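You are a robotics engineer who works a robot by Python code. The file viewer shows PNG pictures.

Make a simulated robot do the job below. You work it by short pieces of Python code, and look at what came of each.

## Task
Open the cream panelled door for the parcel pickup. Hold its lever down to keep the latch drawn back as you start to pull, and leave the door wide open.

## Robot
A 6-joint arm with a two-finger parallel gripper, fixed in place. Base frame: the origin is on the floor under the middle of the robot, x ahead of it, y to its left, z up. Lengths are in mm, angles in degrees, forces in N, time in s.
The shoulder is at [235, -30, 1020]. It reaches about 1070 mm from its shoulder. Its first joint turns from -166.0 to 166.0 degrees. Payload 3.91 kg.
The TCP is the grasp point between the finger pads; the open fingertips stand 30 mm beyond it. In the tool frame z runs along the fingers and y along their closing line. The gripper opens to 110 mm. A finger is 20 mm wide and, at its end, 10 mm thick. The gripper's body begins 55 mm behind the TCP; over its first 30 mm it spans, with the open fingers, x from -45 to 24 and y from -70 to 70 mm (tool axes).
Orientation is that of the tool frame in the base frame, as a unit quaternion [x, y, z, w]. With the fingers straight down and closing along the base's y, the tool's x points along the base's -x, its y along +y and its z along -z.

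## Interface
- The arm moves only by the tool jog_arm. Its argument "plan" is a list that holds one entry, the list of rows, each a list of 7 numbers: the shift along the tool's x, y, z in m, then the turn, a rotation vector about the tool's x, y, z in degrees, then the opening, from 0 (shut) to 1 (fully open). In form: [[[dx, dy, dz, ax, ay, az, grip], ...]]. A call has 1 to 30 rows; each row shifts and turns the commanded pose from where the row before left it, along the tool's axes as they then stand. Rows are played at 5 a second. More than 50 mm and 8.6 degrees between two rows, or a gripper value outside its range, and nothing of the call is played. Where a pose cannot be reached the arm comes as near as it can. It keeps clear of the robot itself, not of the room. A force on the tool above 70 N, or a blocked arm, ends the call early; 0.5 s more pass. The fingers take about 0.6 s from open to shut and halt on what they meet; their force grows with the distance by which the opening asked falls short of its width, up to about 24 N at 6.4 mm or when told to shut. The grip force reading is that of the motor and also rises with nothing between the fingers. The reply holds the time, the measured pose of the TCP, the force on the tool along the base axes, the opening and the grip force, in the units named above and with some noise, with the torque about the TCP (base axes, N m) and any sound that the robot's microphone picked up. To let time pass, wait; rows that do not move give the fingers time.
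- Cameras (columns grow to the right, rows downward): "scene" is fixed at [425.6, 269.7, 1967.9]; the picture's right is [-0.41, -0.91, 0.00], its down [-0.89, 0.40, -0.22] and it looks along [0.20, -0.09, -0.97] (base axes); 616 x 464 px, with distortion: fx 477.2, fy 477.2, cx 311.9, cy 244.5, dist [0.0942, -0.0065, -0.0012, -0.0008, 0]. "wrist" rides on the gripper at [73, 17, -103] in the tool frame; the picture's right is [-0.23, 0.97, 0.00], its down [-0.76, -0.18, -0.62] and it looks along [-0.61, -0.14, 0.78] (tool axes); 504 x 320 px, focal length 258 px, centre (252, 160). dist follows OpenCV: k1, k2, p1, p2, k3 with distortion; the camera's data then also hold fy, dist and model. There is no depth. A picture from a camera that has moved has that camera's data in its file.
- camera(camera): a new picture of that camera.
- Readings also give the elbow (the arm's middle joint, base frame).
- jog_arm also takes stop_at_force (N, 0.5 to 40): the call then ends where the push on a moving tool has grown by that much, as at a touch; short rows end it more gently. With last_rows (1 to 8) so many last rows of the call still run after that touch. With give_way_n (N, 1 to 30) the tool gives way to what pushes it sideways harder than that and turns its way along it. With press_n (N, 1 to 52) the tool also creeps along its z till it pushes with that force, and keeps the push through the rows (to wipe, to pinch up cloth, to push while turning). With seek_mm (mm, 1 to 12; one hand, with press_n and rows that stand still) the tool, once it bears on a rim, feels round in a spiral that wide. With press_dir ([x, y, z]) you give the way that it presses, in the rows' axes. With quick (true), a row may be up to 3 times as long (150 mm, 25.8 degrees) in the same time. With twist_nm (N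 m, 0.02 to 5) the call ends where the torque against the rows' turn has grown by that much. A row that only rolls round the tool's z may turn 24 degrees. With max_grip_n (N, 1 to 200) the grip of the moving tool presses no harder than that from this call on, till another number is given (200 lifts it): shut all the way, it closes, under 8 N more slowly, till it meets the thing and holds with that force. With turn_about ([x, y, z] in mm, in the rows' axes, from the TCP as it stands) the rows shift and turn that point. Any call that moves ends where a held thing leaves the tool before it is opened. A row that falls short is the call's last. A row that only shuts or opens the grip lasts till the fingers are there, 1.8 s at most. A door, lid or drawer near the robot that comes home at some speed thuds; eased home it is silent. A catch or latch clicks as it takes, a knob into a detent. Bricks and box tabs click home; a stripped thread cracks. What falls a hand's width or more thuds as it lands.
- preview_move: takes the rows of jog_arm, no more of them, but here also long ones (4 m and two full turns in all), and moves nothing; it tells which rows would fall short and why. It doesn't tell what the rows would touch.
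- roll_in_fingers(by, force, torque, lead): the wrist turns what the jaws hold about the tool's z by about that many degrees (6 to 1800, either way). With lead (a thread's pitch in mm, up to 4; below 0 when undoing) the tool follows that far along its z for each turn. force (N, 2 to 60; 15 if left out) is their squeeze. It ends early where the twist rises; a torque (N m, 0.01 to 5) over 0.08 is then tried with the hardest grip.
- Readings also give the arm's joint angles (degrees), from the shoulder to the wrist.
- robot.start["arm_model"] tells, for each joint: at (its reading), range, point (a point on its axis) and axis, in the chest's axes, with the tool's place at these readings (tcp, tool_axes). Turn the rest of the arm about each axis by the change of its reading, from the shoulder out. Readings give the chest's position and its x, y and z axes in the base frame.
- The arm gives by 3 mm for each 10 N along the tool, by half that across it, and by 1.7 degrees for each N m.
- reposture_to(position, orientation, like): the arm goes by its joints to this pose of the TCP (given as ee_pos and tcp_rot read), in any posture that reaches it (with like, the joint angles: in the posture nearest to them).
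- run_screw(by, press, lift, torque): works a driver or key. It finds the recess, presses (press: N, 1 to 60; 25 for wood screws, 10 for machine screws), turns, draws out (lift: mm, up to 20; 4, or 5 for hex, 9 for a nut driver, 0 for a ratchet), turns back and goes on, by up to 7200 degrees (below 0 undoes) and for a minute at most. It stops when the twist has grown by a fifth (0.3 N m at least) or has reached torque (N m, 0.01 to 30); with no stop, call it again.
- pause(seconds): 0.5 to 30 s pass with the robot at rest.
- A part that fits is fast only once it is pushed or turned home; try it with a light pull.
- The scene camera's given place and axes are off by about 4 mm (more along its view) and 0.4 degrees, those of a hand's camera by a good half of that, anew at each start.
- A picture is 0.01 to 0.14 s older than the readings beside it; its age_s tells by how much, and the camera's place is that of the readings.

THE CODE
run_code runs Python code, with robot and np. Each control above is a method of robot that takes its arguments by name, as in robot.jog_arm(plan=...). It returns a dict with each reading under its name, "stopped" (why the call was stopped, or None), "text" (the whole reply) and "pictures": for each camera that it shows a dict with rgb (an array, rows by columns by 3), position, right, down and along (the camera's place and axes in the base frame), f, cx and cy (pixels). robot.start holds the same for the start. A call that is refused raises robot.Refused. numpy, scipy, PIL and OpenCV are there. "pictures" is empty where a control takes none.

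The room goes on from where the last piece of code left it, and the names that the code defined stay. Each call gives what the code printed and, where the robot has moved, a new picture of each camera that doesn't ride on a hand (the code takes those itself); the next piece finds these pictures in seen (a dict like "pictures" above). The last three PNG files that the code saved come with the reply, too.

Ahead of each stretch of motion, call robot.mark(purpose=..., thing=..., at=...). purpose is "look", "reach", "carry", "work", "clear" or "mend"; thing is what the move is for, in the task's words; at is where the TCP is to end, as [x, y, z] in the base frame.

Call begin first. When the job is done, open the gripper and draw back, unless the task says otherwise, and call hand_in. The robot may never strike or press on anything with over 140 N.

Request:
begin()

```text
The code runs in /workdir/runs/start0.
clock: 0.0
ee_pos: [538.1, -139.3, 1136.6]
tcp_rot: [0.0, 1.0, 0.0, -0.001]
contact_force: [-0.1, 1.0, -0.5]
moment: [0.01, -0.03, 0.04]
gripper_width: 109.9
gripper_force: 0.0
joint angles: [19.8, -18.9, 0.0, 127.6, 0.0, 71.3, -19.8]
elbow: [144.5, 4.2, 1440.3]
chest position: [234.8, 0.4, 1019.9]
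chest axes: [[1.0, 0.0, -0.0001], [0.0, 1.0, 0.0], [0.0001, 0.0, 1.0]]
at 0 s; pictures: scene
```

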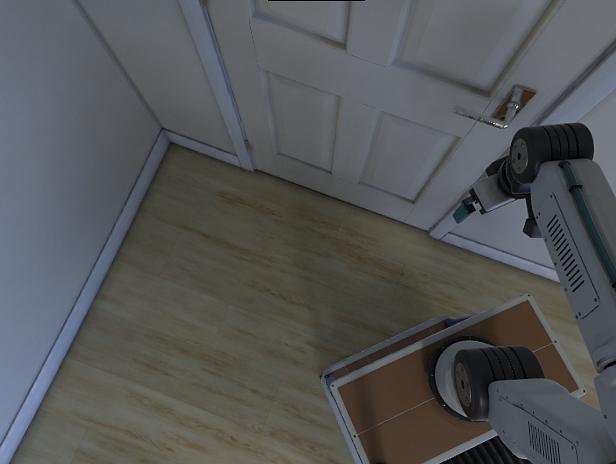

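```python
import pprint
from PIL import Image
s=robot.start
pprint.pprint({k:v for k,v in s.items() if k!='pictures'})
for k,p in s['pictures'].items():
    print(k,{a:b for a,b in p.items() if a!='rgb'})
S0=s['pictures']['scene']
Image.fromarray(S0['rgb']).resize((616*2,464*2),Image.LANCZOS).save('scene0.png')
r=robot.camera(camera='wrist')
W0=r['pictures']['wrist']
print({a:b for a,b in W0.items() if a!='rgb'})
Image.fromarray(W0['rgb']).resize((504*2,320*2),Image.LANCZOS).save('wrist0.png')
Image.fromarray(S0['rgb'][60:180,420:580]).resize((160*7,120*7),Image.LANCZOS).save('scene0c.png')
```

```text
{'arm_model': {'at': [19.84, -18.88, 0.0, 127.56, -0.02, 71.3, -19.83],
               'axis': [[0.0001, 0.0, -1.0],
                        [0.3394, 0.9406, 0.0],
                        [0.0, 0.0, 0.0],
                        [0.3394, 0.9406, 0.0],
                        [0.8911, -0.3215, -0.3203],
                        [0.3393, 0.9407, -0.0003],
                        [0.0003, -0.0004, -1.0]],
               'point': [[-0.1, -30.0, -149.9],
                         [-0.1, -30.0, 0.1],
                         [-39.4, -15.8, 122.2],
                         [-94.2, 3.9, 420.3],
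                         [40.9, -44.8, 415.5],
                         [301.5, -138.8, 321.9],
                         [301.5, -138.8, 251.9]],
               'range': [[-164.0, 164.0],
                         [-84.0, 118.0],
                         [0.0, 0.0],
                         [2.0, 147.0],
                         [-164.0, 164.0],
                         [-115.0, 115.0],
                         [-172.0, 172.0]],
               'slides': [False, False, False, False, False, False, False],
               'tcp': [301.6, -138.9, 116.9],
               'tool_axes': [[-1.0, 0.0001, -0.0003],
                             [0.0001, 1.0, -0.0004],
                             [0.0003, -0.0004, -1.0]]},
 'chest axes': [[1.0, 0.0, -0.0001], [0.0, 1.0, 0.0], [0.0001, 0.0, 1.0]],
 'chest position': [234.8, 0.4, 1019.9],
 'clock': 0.0,
 'contact_force': [-0.1, 1.0, -0.5],
 'ee_pos': [538.1, -139.3, 1136.6],
 'elbow': [144.5, 4.2, 1440.3],
 'gripper_force': 0.0,
 'gripper_width': 109.9,
 'joint angles': [19.8, -18.9, 0.0, 127.6, 0.0, 71.3, -19.8],
 'moment': [0.01, -0.03, 0.04],
 'stopped': None,
 'tcp_rot': [0.0, 1.0, 0.0, -0.001],
 'text': 'clock: 0.0\n'
         'ee_pos: [538.1, -139.3, 1136.6]\n'
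         'tcp_rot: [0.0, 1.0, 0.0, -0.001]\n'
         'contact_force: [-0.1, 1.0, -0.5]\n'
         'moment: [0.01, -0.03, 0.04]\n'
         'gripper_width: 109.9\n'
         'gripper_force: 0.0\n'
         'joint angles: [19.8, -18.9, 0.0, 127.6, 0.0, 71.3, -19.8]\n'
         'elbow: [144.5, 4.2, 1440.3]\n'
         'chest position: [234.8, 0.4, 1019.9]\n'
         'chest axes: [[1.0, 0.0, -0.0001], [0.0, 1.0, 0.0], [0.0001, 0.0, '
         '1.0]]'}
scene {'position': array([ 425.6,  269.7, 1967.9]), 'right': array([-0.4065, -0.9137,  0.    ]), 'down': array([-0.8906,  0.3962, -0.2234]), 'along': array([ 0.2041, -0.0908, -0.9747]), 'f': 477.2, 'cx': 311.9, 'cy': 244.5, 'fy': 477.2, 'dist': array([ 0.0942, -0.0065, -0.0012, -0.0008,  0.    ]), 'model': 'radial', 'age_s': 0.074}
wrist {'position': array([ 463.7, -123.5, 1238.8]), 'right': array([ 0.2273,  0.9738, -0.0011]), 'down': array([ 0.761 , -0.1769,  0.6241]), 'along': array([ 0.6076, -0.1427, -0.7813]), 'f': 257.7, 'cx': 252.0, 'cy': 160.0, 'age_s': 0.048}
{'position': array([ 463.7, -123.5, 1238.8]), 'right': array([ 0.2273,  0.9738, -0.0011]), 'down': array([ 0.761 , -0.1769,  0.6241]), 'along': array([ 0.6076, -0.1427, -0.7813]), 'f': 257.7, 'cx': 252.0, 'cy': 160.0, 'age_s': 0.048}
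at 0 s; pictures: scene0.png, wrist0.png, scene0c.png
```

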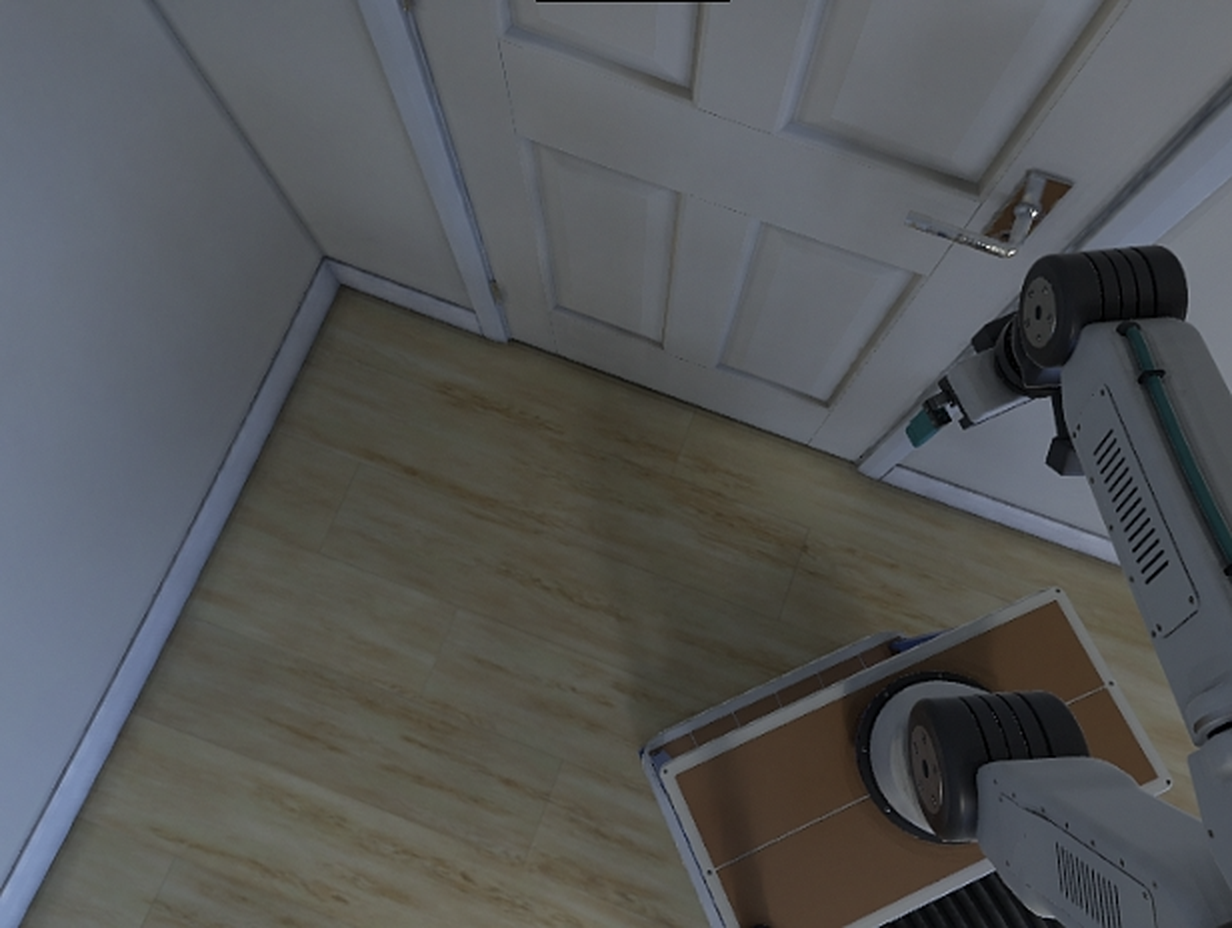

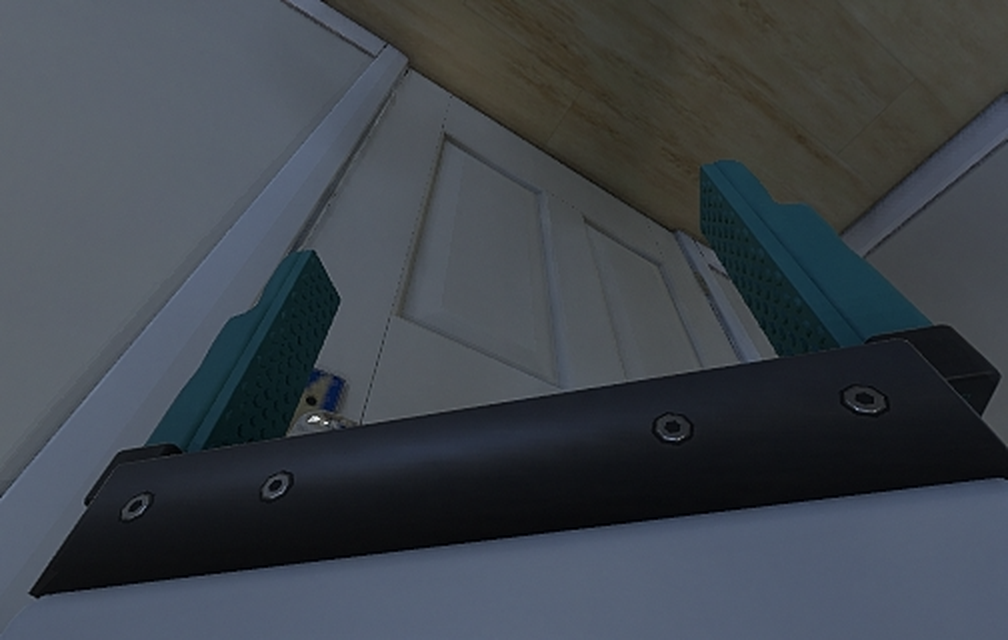

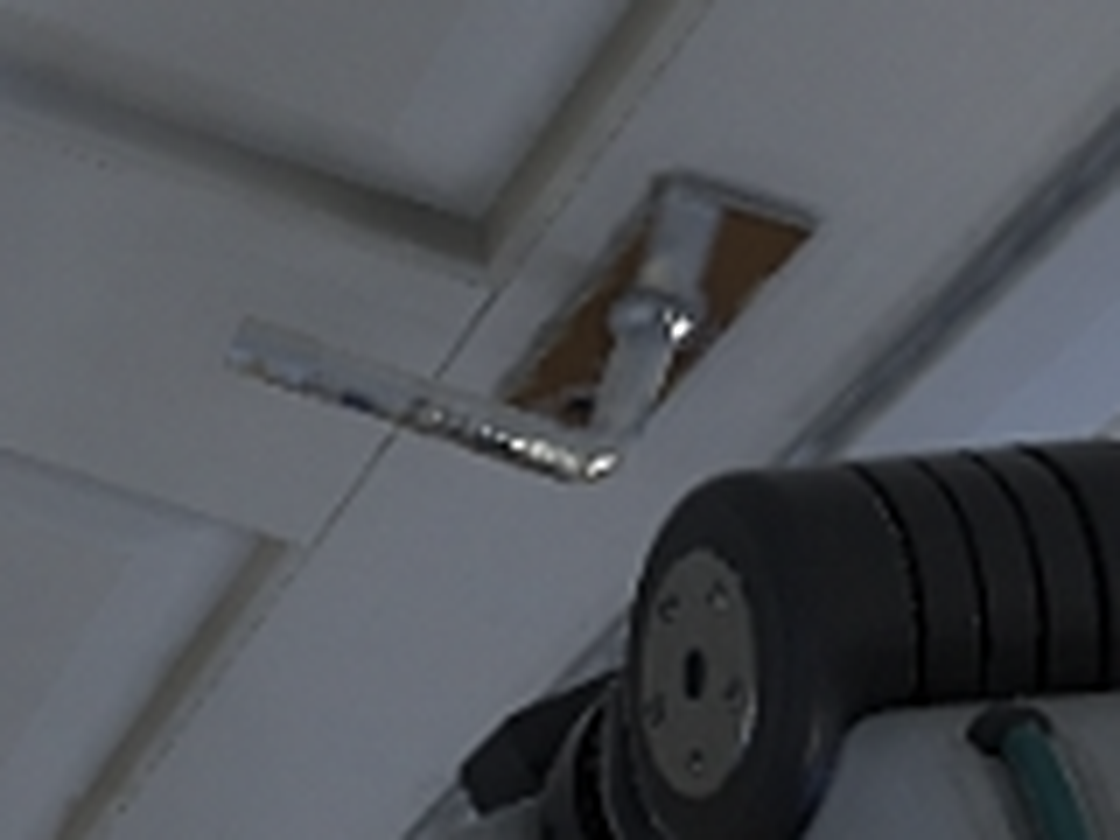

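```python
import cv2
from scipy.spatial.transform import Rotation as Rot
np.set_printoptions(precision=1,suppress=True,linewidth=150)
def ray(P,u,v):
    K=np.array([[P['f'],0,P['cx']],[0,P.get('fy',P['f']),P['cy']],[0,0,1.]])
    d=np.array(P.get('dist',np.zeros(5)),float)
    x,y=cv2.undistortPoints(np.array([[[u,v]]],float),K,d)[0,0]
    w=x*np.array(P['right'])+y*np.array(P['down'])+np.array(P['along'])
    return np.array(P['position'],float),w/np.linalg.norm(w)
def proj(P,X):
    X=np.atleast_2d(X).astype(float)-P['position']
    c=np.stack([X@P['right'],X@P['down'],X@P['along']],1)
    K=np.array([[P['f'],0,P['cx']],[0,P.get('fy',P['f']),P['cy']],[0,0,1.]])
    return cv2.projectPoints(c,np.zeros(3),np.zeros(3),K,np.array(P.get('dist',np.zeros(5)),float))[0][:,0]
def onz(P,u,v,z=0):
    o,w=ray(P,u,v); return o+w*(z-o[2])/w[2]
def onplane(P,u,v,p0,n):
    o,w=ray(P,u,v); return o+w*((p0-o)@n)/(w@n)
def tri(obs):
    A=np.zeros((3,3));b=np.zeros(3);R=[]
    for P,u,v in obs:
        o,w=ray(P,u,v);M=np.eye(3)-np.outer(w,w);A+=M;b+=M@o;R.append((o,M))
    X=np.linalg.solve(A,b);return X,[round(float(np.linalg.norm(M@(X-o))),1) for o,M in R]
def crop(P,x0,y0,x1,y1,k,name,gain=1.0,grid=10):
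    a=np.clip(P['rgb'][y0:y1,x0:x1].astype(float)*gain,0,255).astype(np.uint8)
    im=np.array(Image.fromarray(a).resize(((x1-x0)*k,(y1-y0)*k),Image.BICUBIC))
    for x in range((x0//grid+1)*grid,x1,grid):
        X=int((x-x0+.5)*k);cv2.line(im,(X,0),(X,8),(255,255,0),1);cv2.putText(im,str(x),(X-12,20),0,.35,(255,255,0),1)
    for y in range((y0//grid+1)*grid,y1,grid):
        Y=int((y-y0+.5)*k);cv2.line(im,(0,Y),(8,Y),(255,255,0),1);cv2.putText(im,str(y),(10,Y+4),0,.35,(255,255,0),1)
    Image.fromarray(im).save(name)
for nm,(u,v) in dict(doorL=(255,170),doorR=(428,231),corner=(170,143),wallL=(12,463),wallL2=(100,290),wallR=(558,283)).items():
    print(nm,onz(S0,u,v))
print('wrist', onz(W0,204,33), onz(W0,338,115))
for nm,(u,v) in dict(t1=(332,384),t2=(529,295),t3=(585,392),b1=(321,377)).items():
    print(nm,[onz(S0,u,v,z) for z in (870,800,700,400)])
crop(S0,170,0,290,190,6,'a.png',1.7)
crop(W0,130,160,210,230,12,'b.png',1.7)
crop(S0,390,170,500,260,10,'c.png',1.7)
```

```text
doorL [1243.7  177.8    0. ]
doorR [ 691.2 -386.9    0. ]
corner [1507.7  469.4    0. ]
wallL [ 532.5 1424.     0. ]
wallL2 [1013.9  950.4    0. ]
wallR [ 284.  -761.8    0. ]
wrist [ 680.2 -393.1    0. ] [1229.5  173.     0. ]
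t1 [array([350.1, 254.9, 870. ]), array([345.3, 253.9, 800. ]), array([338.4, 252.6, 700. ]), array([317.8, 248.5, 400. ])]
t2 [array([ 348.3, -233.9,  870. ]), array([ 343.4, -266. ,  800. ]), array([ 336.3, -311.9,  700. ]), array([ 315.2, -449.5,  400. ])]
t3 [array([ 122.7, -234.1,  870. ]), array([ 103.4, -266.2,  800. ]), array([  75.8, -312.1,  700. ]), array([  -6.9, -449.8,  400. ])]
b1 [array([373.3, 270.9, 870. ]), array([369.9, 271. , 800. ]), array([365.2, 271.1, 700. ]), array([350.9, 271.5, 400. ])]
at 0 s; pictures: a.png, b.png, c.png
```

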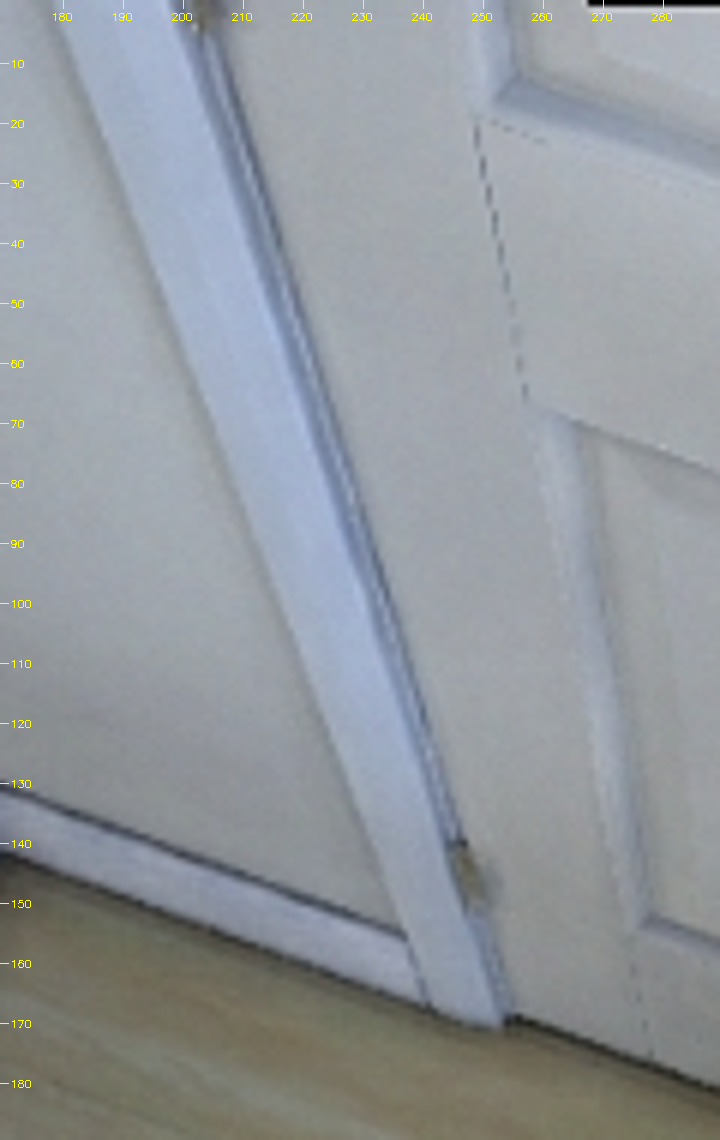

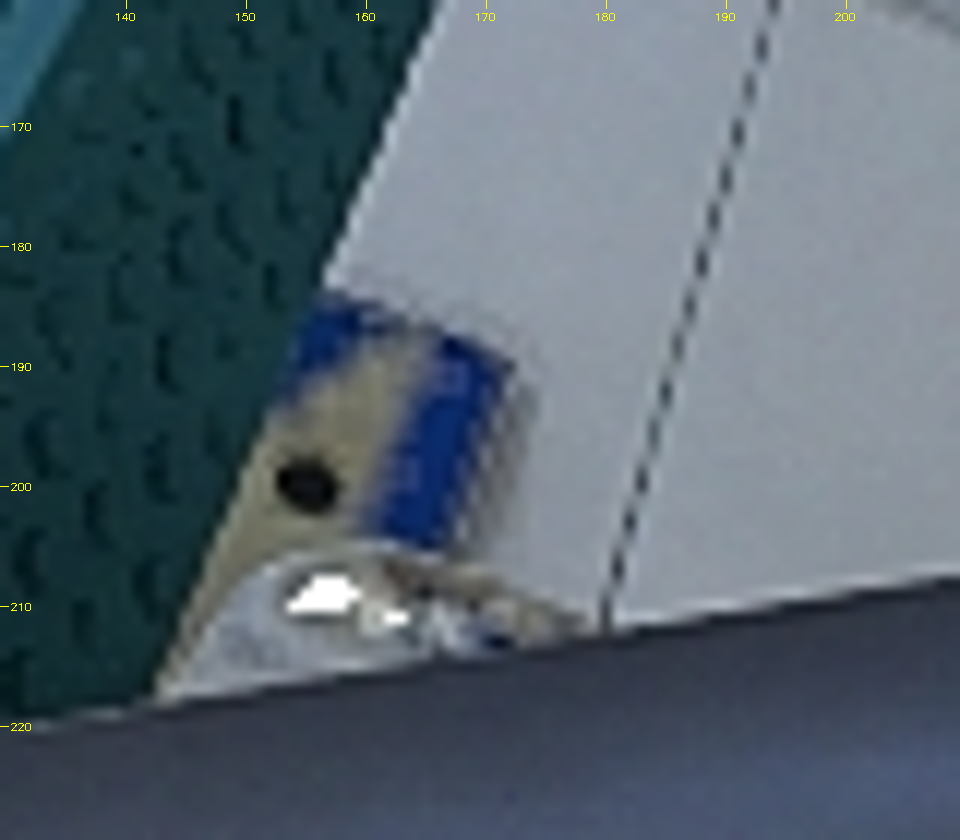

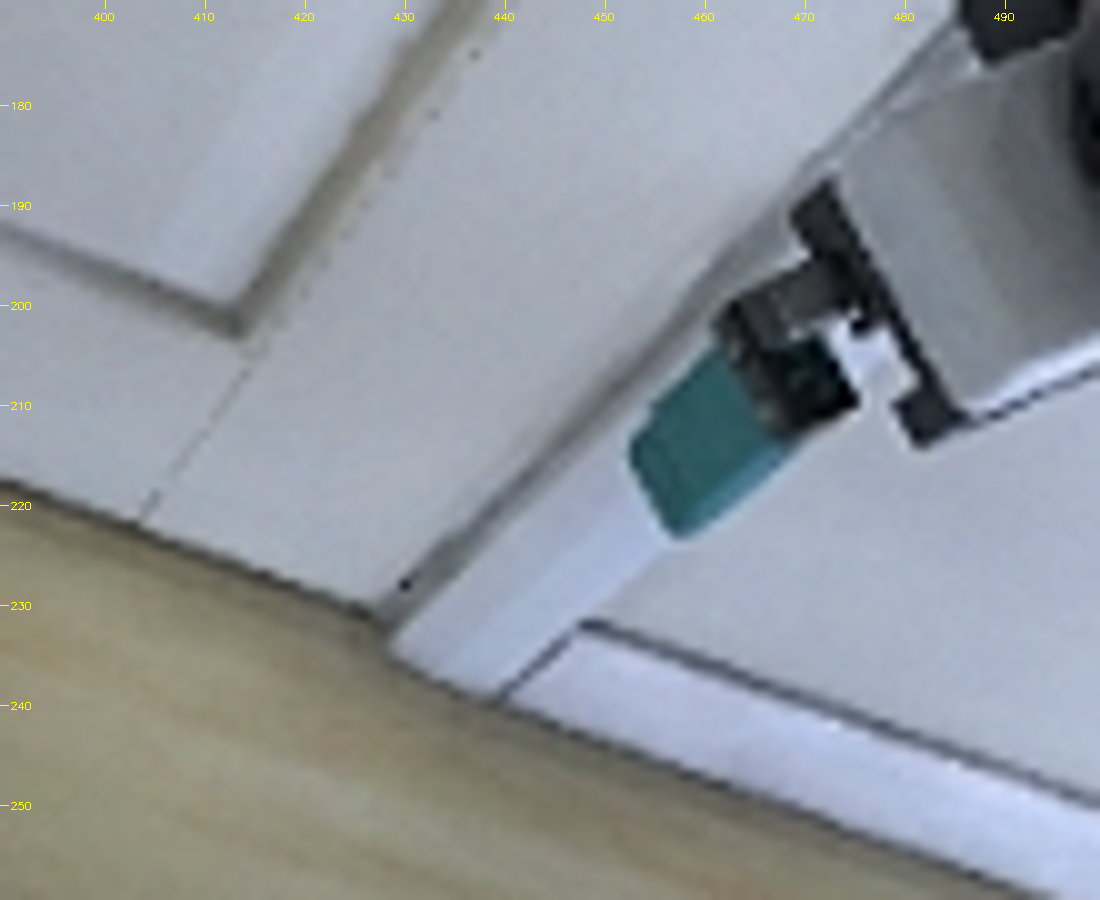

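```python
# average several frames to reduce the grain
def avg(cam,n=8):
    ps=[robot.camera(camera=cam)['pictures'][cam] for _ in range(n)]
    P=dict(ps[0]);P['rgb']=np.mean([p['rgb'] for p in ps],0).round().astype(np.uint8);return P
S0=avg('scene');W0=avg('wrist')
print(robot.camera(camera='wrist')['text'])
crop(S0,440,70,550,145,11,'a.png',1.7,5)
crop(W0,180,10,380,210,6,'b.png',1.9)
crop(S0,240,50,480,240,5,'c.png',1.7)
print('key',tri([(S0,502.2,117.6),(W0,155,200)]))
```

```text
taken
key (array([ 732.6, -345.5,  950.9]), [3.2, 3.2])
at 0 s; pictures: a.png, b.png, c.png
```

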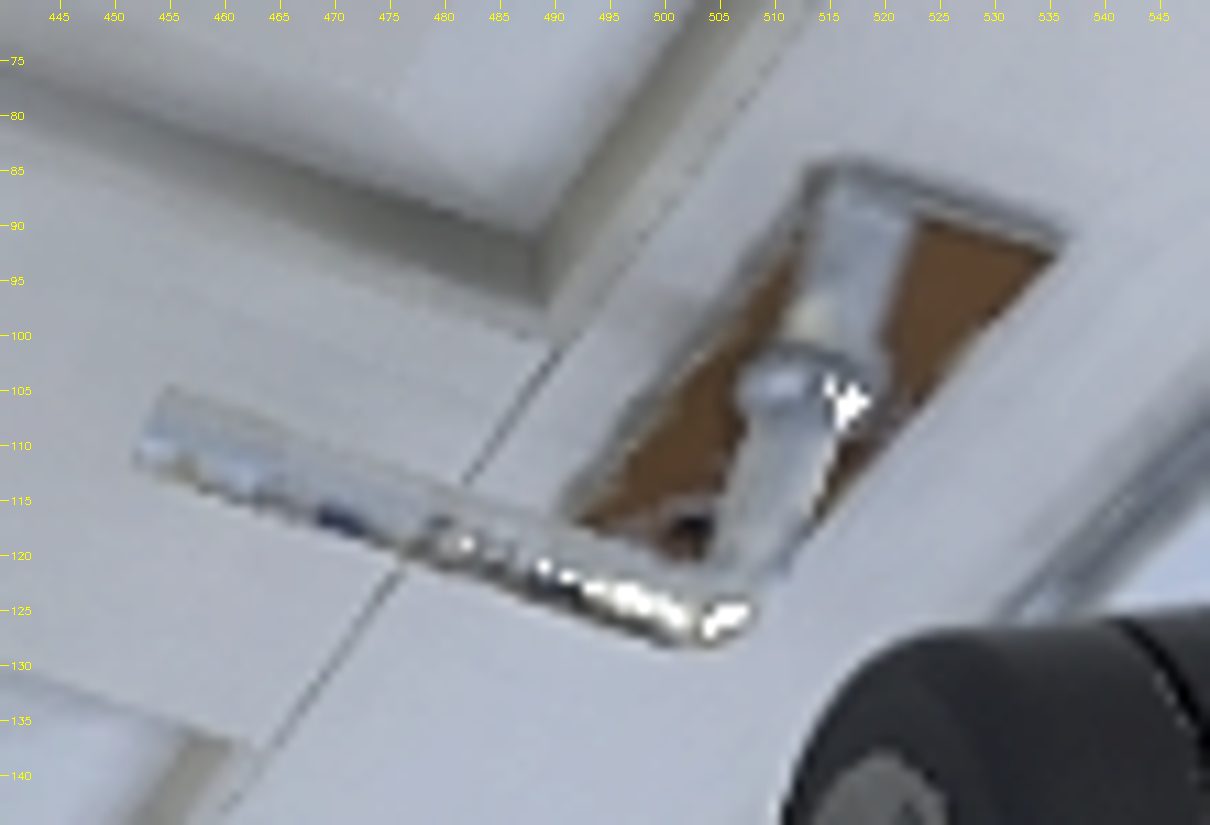

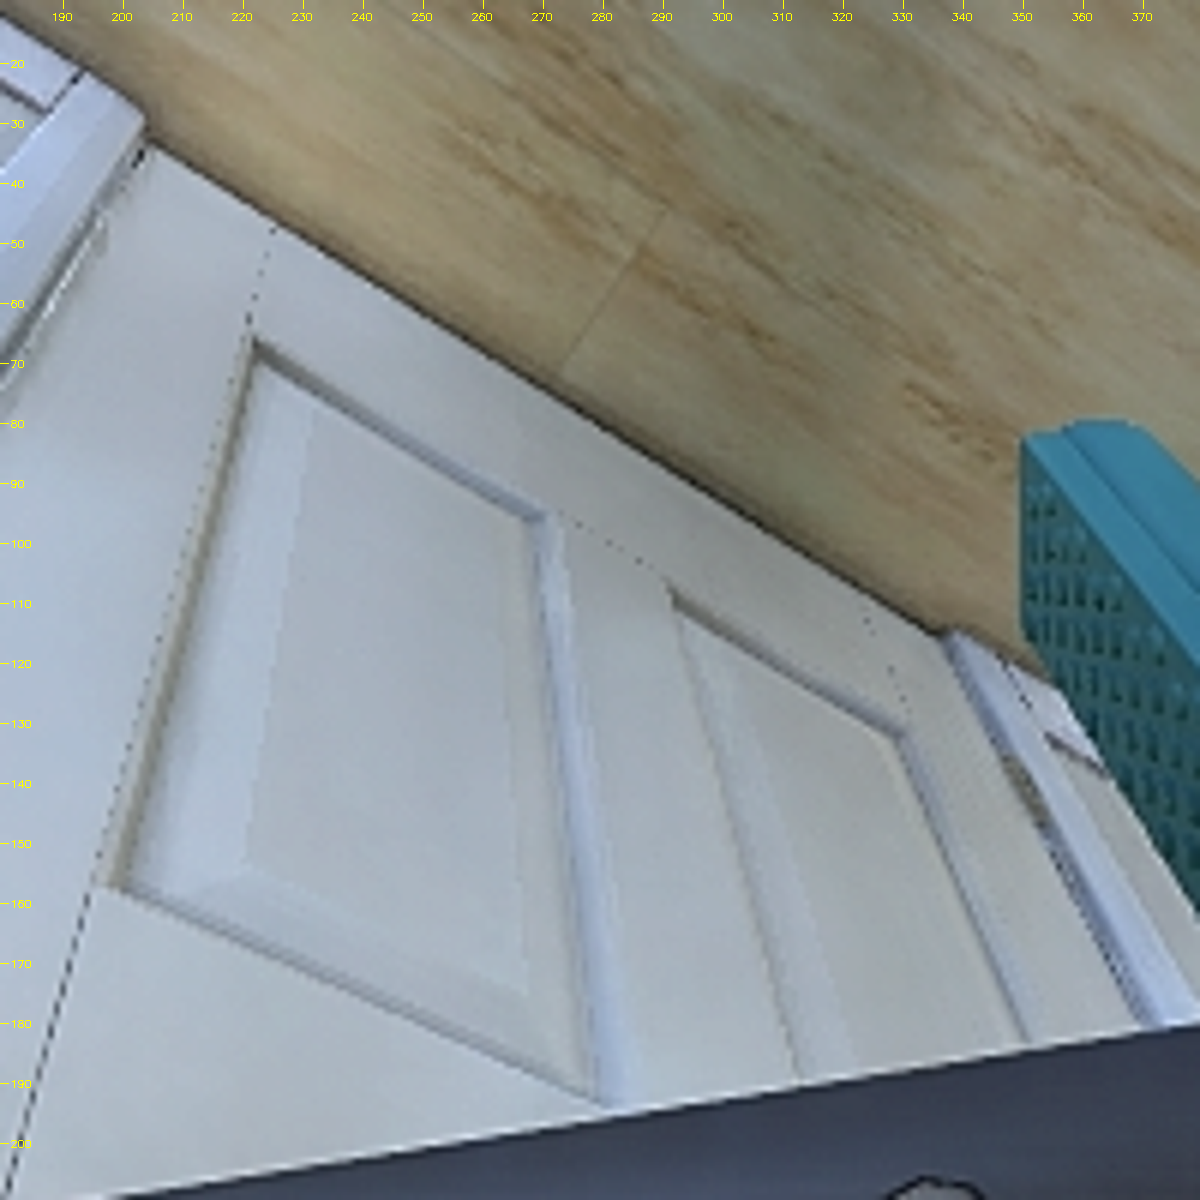

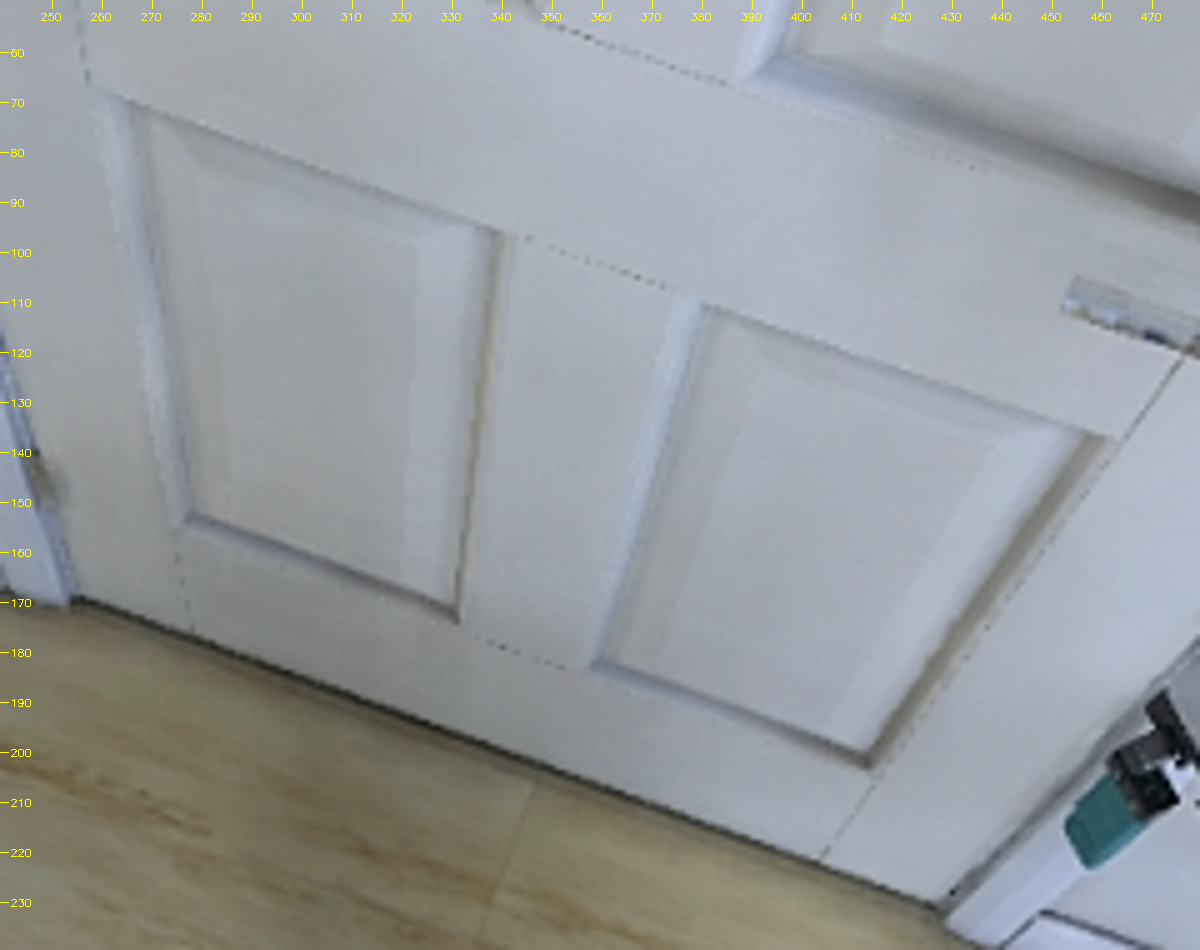

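```python
pts={'Rtop':((463.5,138),(195,156)),'Rbot':((413,203),(221.5,65.5)),'RLbot':((357.5,183.5),(271.5,94)),'LRbot':((331.5,174),(291,108)),'LLbot':((276,154),(331,131)),'stile':((403.5,222),(225.5,46.5)),'hinge':((247.5,145),(350,141.5)),'dot':((430,227.7),(202.7,35.7))}
X={}
for k,(a,b) in pts.items():
    X[k],e=tri([(S0,*a),(W0,*b)]);print(k,X[k],e)
# floor line of door
for z in (0,8):
  a=onz(S0,256,169,z);b=onz(S0,426,231,z);print(z,a,b,np.degrees(np.arctan2(*(a-b)[[1,0]])))
  a=onz(W0,335,115.3,z);b=onz(W0,205,33,z);print(z,a,b,np.degrees(np.arctan2(*(a-b)[[1,0]])))
ang=np.radians(45.8);t=np.array([np.cos(ang),np.sin(ang),0]);n=np.array([-np.sin(ang),np.cos(ang),0])
p0=np.array([688,-388,0.])
for k in X: print(k,(X[k]-p0)@t,(X[k]-p0)@n)
def dc(P): return np.array([(P-p0)@t,(P-p0)@n,P[2]])
for off in (0,5,10):
    print(off,'key',dc(onplane(S0,502.3,117.4,p0+off*n,n)),dc(onplane(W0,155,200,p0+off*n,n)))
    B=onplane(S0,513.2,104.5,p0+off*n,n);print(' boss',B,dc(B))
    print(' plate',dc(onplane(S0,514,86,p0+off*n,n)),dc(onplane(S0,536,93,p0+off*n,n)),dc(onplane(S0,491,117,p0+off*n,n)))
for off in (50,55,60,65,70):
    A=onplane(S0,506,124,p0+off*n,n);B=onplane(S0,453,108.3,p0+off*n,n)
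    print(off,A,dc(A),B,dc(B),dc(onplane(W0,154,214,p0+off*n,n)))
```

```text
Rtop [ 773.2 -323.7  789. ] [1.7, 1.7]
Rbot [ 796.5 -336.6  137.1] [4.2, 4.2]
RLbot [ 940.8 -152.5  204.7] [5.2, 5.2]
LRbot [1020.3  -78.4  207. ] [1.3, 1.3]
LLbot [1183.7   88.   206.2] [2.9, 2.9]
stile [ 778.  -330.8  -76.2] [4.4, 4.4]
hinge [1264.   175.5  207. ] [2.1, 2.1]
dot [ 702.4 -414.8  -46.2] [5.0, 5.0]
0 [1246.2  172.     0. ] [ 694.6 -379.2    0. ] 44.97769454195181
0 [1227.7  157.2    0. ] [ 681.2 -388.8    0. ] 44.97061874492848
8 [1242.9  172.4    8. ] [ 693.5 -376.6    8. ] 44.97769454195181
8 [1222.7  155.4    8. ] [ 679.8 -387.1    8. ] 44.970618744928466
Rtop 105.4827791585827 -16.300290146202105
Rbot 112.46952705036769 -41.91206913102631
RLbot 345.03738924739235 -17.058046432234953
LRbot 453.6411421661064 -22.349714247817374
LLbot 686.8272604926763 -23.54270142193312
stile 103.75665787029217 -24.60397898742726
hinge 805.5513620629256 -20.136507822966642
dot -9.133657393246551 -29.003121610562843
0 key [ 64.6   0.  951.9] [ 58.7   0.  955.4]
 boss [ 732.6 -342.2 1008.9] [  63.9   -0.  1008.9]
 plate [  87.6   -0.  1067.9] [  41.9   -0.  1066.4] [ 86.3   0.  940.4]
5 key [ 66.3   5.  959.8] [ 58.4   5.  959.5]
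 boss [ 730.2 -337.4 1016.3] [  65.7    5.  1016.3]
 plate [  89.1    5.  1074.8] [  43.9    5.  1073.4] [ 87.9   5.  948.3]
10 key [ 68.   10.  967.6] [ 58.   10.  963.6]
 boss [ 727.8 -332.7 1023.7] [  67.4   10.  1023.7]
 plate [  90.7   10.  1081.8] [  45.8   10.  1080.3] [ 89.4  10.  956.3]
50 [ 698.3 -305.7 1011.4] [  66.2   50.  1011.4] [ 778.9 -222.9 1008.6] [ 181.7   50.  1008.6] [  60.4   50.  1018.6]
55 [ 696.  -300.9 1019.4] [  68.1   55.  1019.4] [ 775.9 -218.7 1016.7] [ 182.6   55.  1016.7] [  59.9   55.  1022.3]
60 [ 693.7 -296.  1027.5] [  69.9   60.  1027.5] [ 772.9 -214.6 1024.7] [ 183.5   60.  1024.7] [  59.5   60.  1026. ]
65 [ 691.4 -291.2 1035.5] [  71.8   65.  1035.5] [ 770.  -210.5 1032.7] [ 184.4   65.  1032.7] [  59.    65.  1029.8]
70 [ 689.2 -286.4 1043.5] [  73.7   70.  1043.5] [ 767.  -206.3 1040.8] [ 185.3   70.  1040.8] [  58.6   70.  1033.5]
at 0 s; pictures: none, as the robot has not moved
```

```python
from scipy.optimize import least_squares
AM=robot.start['arm_model'];CH=np.array(robot.start['chest position'])
idx=[0,1,3,4,5,6]
q0=np.array(AM['at'])[idx];AX=np.array(AM['axis'])[idx];AX/=np.linalg.norm(AX,axis=1)[:,None]
PT=np.array(AM['point'])[idx]+CH;RG=np.array(AM['range'])[idx]
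T0=np.array(AM['tcp'])+CH;R0=Rot.from_matrix(np.array(AM['tool_axes']).T).as_matrix()
def fk(q,full=False):
    R=np.eye(3);p=np.zeros(3);J=[];A=[];Ts=[]
    for i in range(6):
        J.append(R@PT[i]+p);A.append(R@AX[i])
        r=Rot.from_rotvec(AX[i]*np.radians(q[i]-q0[i])).as_matrix()
        p=R@(PT[i]-r@PT[i])+p;R=R@r;Ts.append((R,p))
    if full: return R@T0+p,R@R0,np.array(J),np.array(A),Ts
    return R@T0+p,R@R0
def ik(p,R,qi):
    def f(q):
        a,b=fk(q);return np.r_[a-p,Rot.from_matrix(b@R.T).as_rotvec()*200]
    s=least_squares(f,qi,method='lm');return s.x,np.linalg.norm(s.fun)
p,R,J,A,Ts=fk(q0,True)
im=cv2.resize(np.clip(S0['rgb']*1.5,0,255).astype(np.uint8),None,fx=3,fy=3,interpolation=cv2.INTER_CUBIC)
def drawline(im,P,pts,k,c=(255,0,0)):
    u=(proj(P,np.array(pts))+.5)*k
    cv2.polylines(im,[u.astype(np.int32)],False,c,1)
def circ(c,ax,r):
    a=np.cross(ax,[0.1,0.2,1]);a/=np.linalg.norm(a);b=np.cross(ax,a)
    return [c+r*(np.cos(x)*a+np.sin(x)*b) for x in np.linspace(0,2*np.pi,30)]
drawline(im,S0,list(J)+[p],3)
for s_ in (-50,50): drawline(im,S0,circ(J[4]+s_*A[4],A[4],40),3,(0,255,0))
for s_ in (-70,70): drawline(im,S0,circ(J[1]+s_*A[1],A[1],60),3,(0,255,0))
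for s_ in (-50,50): drawline(im,S0,[J[3]+s_*A[4],J[4]+s_*A[4]],3,(255,255,0))
for z in (-55,-85): drawline(im,S0,[p+R@np.array(v) for v in ([-45,-70,z],[-45,70,z],[24,70,z],[24,-70,z],[-45,-70,z])],3,(255,0,255))
drawline(im,S0,circ(p+R@np.array([73,17,-103]),np.array([0,0,1.]),20),3,(0,255,255))
Image.fromarray(im[300:,1100:]).save('a.png')
t=np.array([1,1,0])/2**.5;n=np.array([-1,1,0])/2**.5;p0=np.array([686,-383,0.]);Z=np.array([0,0,1.])
for off in (0,5,10):
    for P,uv in ((S0,(247.5,145)),(S0,(204,1)),(W0,(350,141.5))):
        x=onplane(P,*uv,p0+off*n,n);print(off,x,dc(x))
print('edge',dc(onplane(S0,428,230,p0,n)),dc(onplane(S0,536,122,p0,n)),dc(onplane(W0,203.5,35,p0,n)))
for off in (6,10): print('boss',dc(onplane(S0,513.2,104.5,p0+off*n,n)))
```

```text
0 [1245.5  176.5  249.8] [791.2  -0.  249.8]
0 [1242.5  173.5 1007.5] [ 787.    -0.  1007.5]
0 [1235.6  166.6  241. ] [777.3  -0.  241. ]
5 [1239.1  177.2  263.1] [787.2   5.  263.1]
5 [1236.1  174.2 1014.9] [ 783.     5.  1014.9]
5 [1224.3  162.4  255.6] [766.3   5.  255.6]
10 [1232.8  177.9  276.4] [783.3  10.  276.4]
10 [1229.8  175.  1022.4] [ 779.1   10.  1022.4]
10 [1213.   158.1  270.3] [755.3  10.  270.3]
edge [ 6.7 -0.  31.7] [ -2.5  -0.  980. ] [-8.5  0.  40.7]
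boss [  65.1    6.  1023.8]
boss [  66.5   10.  1029.7]
at 0 s; pictures: a.png
```

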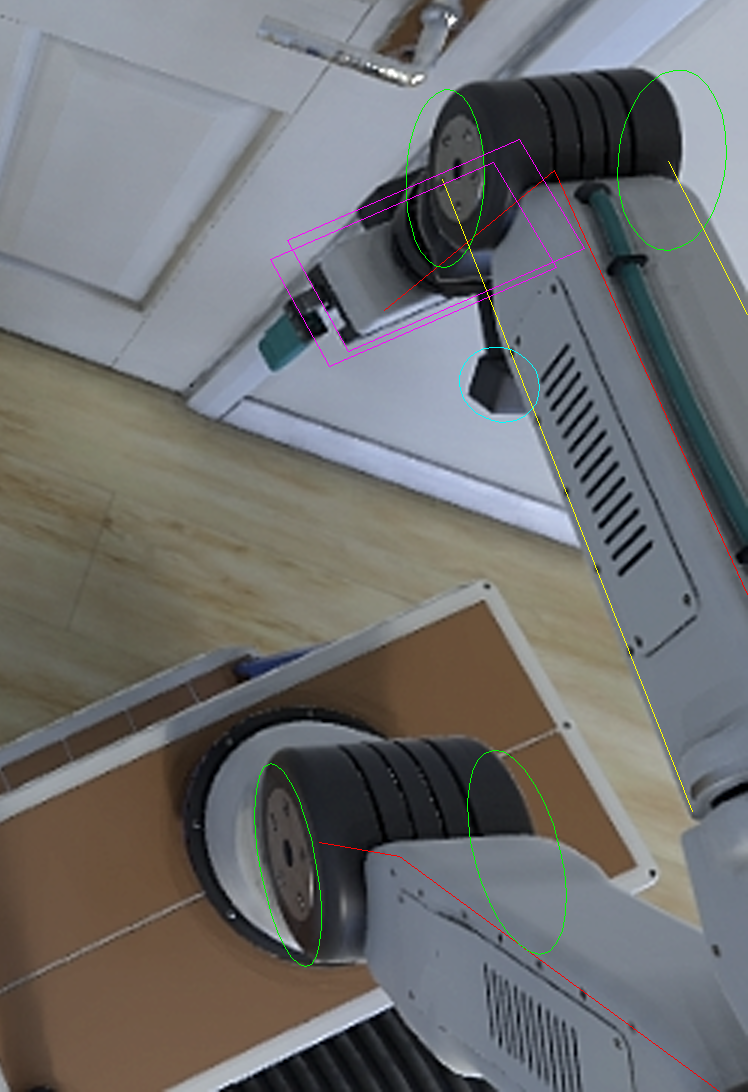

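```python
H=p0+780*t+5*n     # hinge axis
def Rz(a): return Rot.from_euler('z',a,degrees=True).as_matrix()
def doorT(th,p,R=None):
    r=Rz(-th);pp=H+r@(p-H);return pp if R is None else (pp,r@R)
def D(a,b,z): return p0+a*t+b*n+z*Z   # closed-door coordinates
LEV=dict(a=64.,off=55.,z=1025.)
def grasp(phi,psi,side,s=75,deep=0):
    zt=np.cos(np.radians(psi))*(-n*np.cos(np.radians(phi))-Z*np.sin(np.radians(phi)))+np.sin(np.radians(psi))*t
    up=Z*np.cos(np.radians(phi))-n*np.sin(np.radians(phi))
    y=up*side;x=np.cross(y,zt)
    return D(LEV['a']+s,LEV['off'],LEV['z'])-deep*zt,np.stack([x,y,zt],1)
def leverT(al,p,R):
    c=D(LEV['a'],0,LEV['z']);ax=np.cross(t,-Z)
    r=Rot.from_rotvec(ax*np.radians(al)).as_matrix();return c+r@(p-c),r@R
def boxpts(lo,hi,k=4):
    return np.array(np.meshgrid(*[np.linspace(a,b,k) for a,b in zip(lo,hi)])).reshape(3,-1).T
def armpts(q,w):
    p,R,J,A,Ts=fk(q,True);o={}
    f=np.vstack([boxpts([-11,s*w/2,0],[11,s*(w/2+10),30],2) for s in(1,-1)]+[boxpts([-13,s*w/2,-55],[13,s*(w/2+16),0],3) for s in(1,-1)])
    o['fing']=(p+f@R.T,0)
    o['body']=(p+np.vstack([boxpts([-45,-70,-85],[24,70,-55]),boxpts([-45,-55,-150],[40,55,-85])])@R.T,0)
    o['cam']=(p+np.array([[73,17,-103.],[55,12,-125]])@R.T,28)
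    o['wrist']=(np.array([J[4]+s*A[4] for s in(-20,0,20)]+[J[4]+R[:,2]*50]),46)
    o['fore']=(np.array([J[4]+(J[3]-J[4])*s for s in np.linspace(0,1,15)]+[J[3]+(J[2]-J[3])*s for s in np.linspace(0,1,6)]),50)
    o['upper']=(np.array([J[1]+(J[2]-J[1])*s for s in np.linspace(0,1,15)]),75)
    return o
def boxd(P,lo,hi):
    d=np.maximum(np.array(lo)-P,P-np.array(hi));return np.linalg.norm(np.maximum(d,0),axis=1)+np.minimum(d.max(1),0)
def clear(q,w,th,levers=(False,True)):
    out={}
    for k,(P,r) in armpts(q,w).items():
        Q=(P-H)@Rz(-th)+H-p0;C=np.stack([Q@t,Q@n,Q[:,2]],1)
        d=boxd(C,[-3,-45,0],[780,0,2100])
        d=np.minimum(d,boxd(C,[-15,-35,1000],[0,-10,1050]))
        if levers[0] or k!='fing': d=np.minimum(d,boxd(C,[55,0,1015],[185,65,1035]))
        if levers[1]: d=np.minimum(d,boxd(C,[55,-110,1015],[185,-45,1035]))
        Q=P-p0;C=np.stack([Q@t,Q@n,Q[:,2]],1)
        d=np.minimum(d,boxd(C,[-2000,-150,0],[0,20,2500]))
        out[k]=int(d.min()-r)
    return out
for side in (1,-1):
  for phi,psi in ((25,0),(25,8),(35,10)):
    print('side',side,phi,psi)
    g=grasp(phi,psi,side);q=q0.copy()
    pa,Ra=fk(q0);pb=g[0]-70*g[1][:,2];rv=Rot.from_matrix(g[1]@Ra.T).as_rotvec()
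    for s in np.linspace(0,1,12): q,e=ik(pa+(pb-pa)*s,Rot.from_rotvec(rv*s).as_matrix()@Ra,q)
    print(' pre',q,round(e,1),np.degrees(np.linalg.norm(rv)))
    for th,al in ((0,0),(0,20),(0,40),(5,40),(10,20),(15,0),(20,0),(25,0),(30,0),(35,0),(38,0),(41,0),(44,0)):
        q,e=ik(*doorT(th,*leverT(al,*g)),q)
        if (th,al) in ((0,0),(0,40),(15,0),(35,0),(38,0),(41,0),(44,0)):print('  ',th,al,q,round(e,1),clear(q,18,th))
```

```text
side 1 25 0
 pre [  6.8  -0.8 142.   62.6 -39.1  52.2] 0.0 142.33238406285113
   0 0 [ 12.6   8.8 135.9  51.9 -38.1  59.9] 0.0 {'fing': 19, 'body': 45, 'cam': 66, 'wrist': 95, 'fore': 141, 'upper': 384}
   0 40 [  8.1  19.7 134.2  64.6 -57.4  22.3] 0.0 {'fing': 19, 'body': 12, 'cam': 63, 'wrist': 84, 'fore': 125, 'upper': 329}
   15 0 [-14.7   3.2 143.3  92.2 -61.   52.4] 0.0 {'fing': 19, 'body': 45, 'cam': 66, 'wrist': 95, 'fore': 141, 'upper': 260}
   35 0 [-44.6  16.1 125.3 131.8 -89.5  59.1] 0.0 {'fing': 19, 'body': 45, 'cam': 66, 'wrist': 95, 'fore': 67, 'upper': 51}
   38 0 [-46.9  19.1 120.6 135.9 -93.1  60.2] 0.0 {'fing': 19, 'body': 45, 'cam': 66, 'wrist': 95, 'fore': 43, 'upper': 29}
   41 0 [-48.8  22.3 115.4 139.6 -96.7  61.3] 0.0 {'fing': 19, 'body': 45, 'cam': 66, 'wrist': 95, 'fore': 20, 'upper': 11}
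   44 0 [ -50.3   25.7  109.9  143.1 -100.3   62.3] 0.0 {'fing': 19, 'body': 45, 'cam': 66, 'wrist': 95, 'fore': 0, 'upper': -1}
side 1 25 8
 pre [  12.5   -3.2  144.8  222.9   32.4 -114. ] 0.0 138.21079510816324
   0 0 [  16.4    7.5  137.8  213.5   33.9 -106.5] 0.0 {'fing': 18, 'body': 39, 'cam': 72, 'wrist': 94, 'fore': 139, 'upper': 388}
   0 40 [  10.8   16.3  135.7  239.1   48.1 -156.6] 0.0 {'fing': 18, 'body': 13, 'cam': 63, 'wrist': 83, 'fore': 125, 'upper': 341}
   15 0 [ -12.9    0.2  147.   262.6   55.5 -122.6] 0.0 {'fing': 18, 'body': 39, 'cam': 72, 'wrist': 94, 'fore': 139, 'upper': 272}
   35 0 [ -46.5   13.7  129.1  306.2   85.6 -118.8] 0.0 {'fing': 18, 'body': 39, 'cam': 72, 'wrist': 94, 'fore': 74, 'upper': 63}
   38 0 [ -49.    16.9  124.2  310.5   89.2 -118. ] 0.0 {'fing': 18, 'body': 39, 'cam': 72, 'wrist': 94, 'fore': 52, 'upper': 42}
   41 0 [ -50.9   20.3  118.9  314.3   92.9 -117.3] 0.0 {'fing': 18, 'body': 39, 'cam': 72, 'wrist': 94, 'fore': 31, 'upper': 25}
   44 0 [ -52.4   23.8  113.2  317.7   96.5 -116.6] 0.0 {'fing': 18, 'body': 39, 'cam': 72, 'wrist': 94, 'fore': 10, 'upper': 13}
side 1 35 10
 pre [ 16.2  -5.8 140.3  57.5 -16.3  50.1] 0.0 135.90400659672565
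   0 0 [ 18.7   5.4 134.7  38.8 -18.8  67.8] 0.0 {'fing': 18, 'body': 38, 'cam': 73, 'wrist': 92, 'fore': 137, 'upper': 400}
   0 40 [ 10.7  15.  131.7  77.  -41.4   8.7] 0.0 {'fing': 18, 'body': 6, 'cam': 52, 'wrist': 71, 'fore': 114, 'upper': 349}
   15 0 [ -9.3  -4.2 145.7  90.  -43.9  48. ] 0.0 {'fing': 18, 'body': 38, 'cam': 73, 'wrist': 92, 'fore': 137, 'upper': 283}
   35 0 [-45.1   8.7 130.4 128.9 -77.5  58.8] 0.0 {'fing': 18, 'body': 38, 'cam': 73, 'wrist': 92, 'fore': 69, 'upper': 80}
   38 0 [-47.8  12.  125.8 132.9 -81.2  60.4] 0.0 {'fing': 18, 'body': 38, 'cam': 73, 'wrist': 92, 'fore': 47, 'upper': 60}
   41 0 [-50.1  15.5 120.8 136.6 -84.8  61.8] 0.0 {'fing': 18, 'body': 38, 'cam': 73, 'wrist': 92, 'fore': 26, 'upper': 45}
   44 0 [-51.8  19.1 115.4 139.8 -88.4  63. ] 0.0 {'fing': 18, 'body': 38, 'cam': 73, 'wrist': 92, 'fore': 7, 'upper': 30}
side -1 25 0
 pre [   6.8   -0.8  142.  -117.4   39.1   52.2] 0.0 77.60583557528773
   0 0 [  12.6    8.8  135.9 -128.1   38.1   59.9] 0.0 {'fing': 19, 'body': 45, 'cam': 64, 'wrist': 95, 'fore': 141, 'upper': 384}
   0 40 [   8.1   19.7  134.2 -115.4   57.4   22.3] 0.0 {'fing': 19, 'body': 13, 'cam': 63, 'wrist': 84, 'fore': 125, 'upper': 329}
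   15 0 [-14.7   3.2 143.3 -87.8  61.   52.4] 0.0 {'fing': 19, 'body': 45, 'cam': 64, 'wrist': 95, 'fore': 141, 'upper': 260}
   35 0 [-44.6  16.1 125.3 -48.3  89.5  59.1] 0.0 {'fing': 19, 'body': 45, 'cam': 64, 'wrist': 95, 'fore': 67, 'upper': 51}
   38 0 [-46.9  19.1 120.6 -44.1  93.1  60.2] 0.0 {'fing': 19, 'body': 45, 'cam': 64, 'wrist': 95, 'fore': 43, 'upper': 29}
   41 0 [-48.8  22.3 115.4 -40.4  96.7  61.3] 0.0 {'fing': 19, 'body': 45, 'cam': 64, 'wrist': 95, 'fore': 20, 'upper': 11}
   44 0 [-50.3  25.7 109.9 -37.  100.3  62.3] 0.0 {'fing': 19, 'body': 45, 'cam': 64, 'wrist': 95, 'fore': 0, 'upper': -1}
side -1 25 8
 pre [  12.5   -3.2  144.8 -137.2   32.4   66. ] 0.0 80.52941295586312
   0 0 [  16.4    7.5  137.8 -146.6   33.9   73.5] 0.0 {'fing': 18, 'body': 42, 'cam': 53, 'wrist': 94, 'fore': 139, 'upper': 388}
   0 40 [  10.8   16.3  135.7 -121.    48.1   23.4] 0.0 {'fing': 18, 'body': 13, 'cam': 53, 'wrist': 83, 'fore': 125, 'upper': 341}
   15 0 [-12.9   0.2 147.  -97.4  55.5  57.5] 0.0 {'fing': 18, 'body': 42, 'cam': 53, 'wrist': 94, 'fore': 139, 'upper': 272}
   35 0 [-46.5  13.7 129.1 -53.7  85.6  61.2] 0.0 {'fing': 18, 'body': 42, 'cam': 53, 'wrist': 94, 'fore': 74, 'upper': 63}
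   38 0 [-49.   16.9 124.2 -49.5  89.2  62. ] 0.0 {'fing': 18, 'body': 42, 'cam': 53, 'wrist': 94, 'fore': 52, 'upper': 42}
   41 0 [-50.9  20.3 118.9 -45.7  92.9  62.7] 0.0 {'fing': 18, 'body': 42, 'cam': 53, 'wrist': 94, 'fore': 31, 'upper': 25}
   44 0 [-52.5  23.8 113.2 -42.3  96.5  63.4] 0.0 {'fing': 18, 'body': 42, 'cam': 53, 'wrist': 94, 'fore': 10, 'upper': 13}
side -1 35 10
 pre [  16.2   -5.8  140.3 -122.6   16.3   50.1] 0.0 73.53530813767676
   0 0 [  18.7    5.4  134.7 -141.2   18.8   67.8] 0.0 {'fing': 18, 'body': 41, 'cam': 49, 'wrist': 92, 'fore': 137, 'upper': 400}
   0 40 [  10.7   15.   131.7 -103.    41.4    8.7] 0.0 {'fing': 18, 'body': 5, 'cam': 49, 'wrist': 71, 'fore': 114, 'upper': 349}
   15 0 [ -9.3  -4.2 145.7 -90.   43.9  48.1] 0.0 {'fing': 18, 'body': 41, 'cam': 49, 'wrist': 92, 'fore': 137, 'upper': 283}
   35 0 [-45.1   8.7 130.4 -51.1  77.5  58.8] 0.0 {'fing': 18, 'body': 41, 'cam': 49, 'wrist': 92, 'fore': 69, 'upper': 79}
   38 0 [-47.8  12.  125.8 -47.1  81.2  60.4] 0.0 {'fing': 18, 'body': 41, 'cam': 49, 'wrist': 92, 'fore': 47, 'upper': 60}
   41 0 [-50.   15.5 120.8 -43.5  84.8  61.8] 0.0 {'fing': 18, 'body': 41, 'cam': 49, 'wrist': 92, 'fore': 26, 'upper': 45}
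   44 0 [-51.8  19.1 115.4 -40.2  88.4  63.1] 0.0 {'fing': 18, 'body': 41, 'cam': 49, 'wrist': 92, 'fore': 7, 'upper': 30}
at 0 s; pictures: none, as the robot has not moved
```

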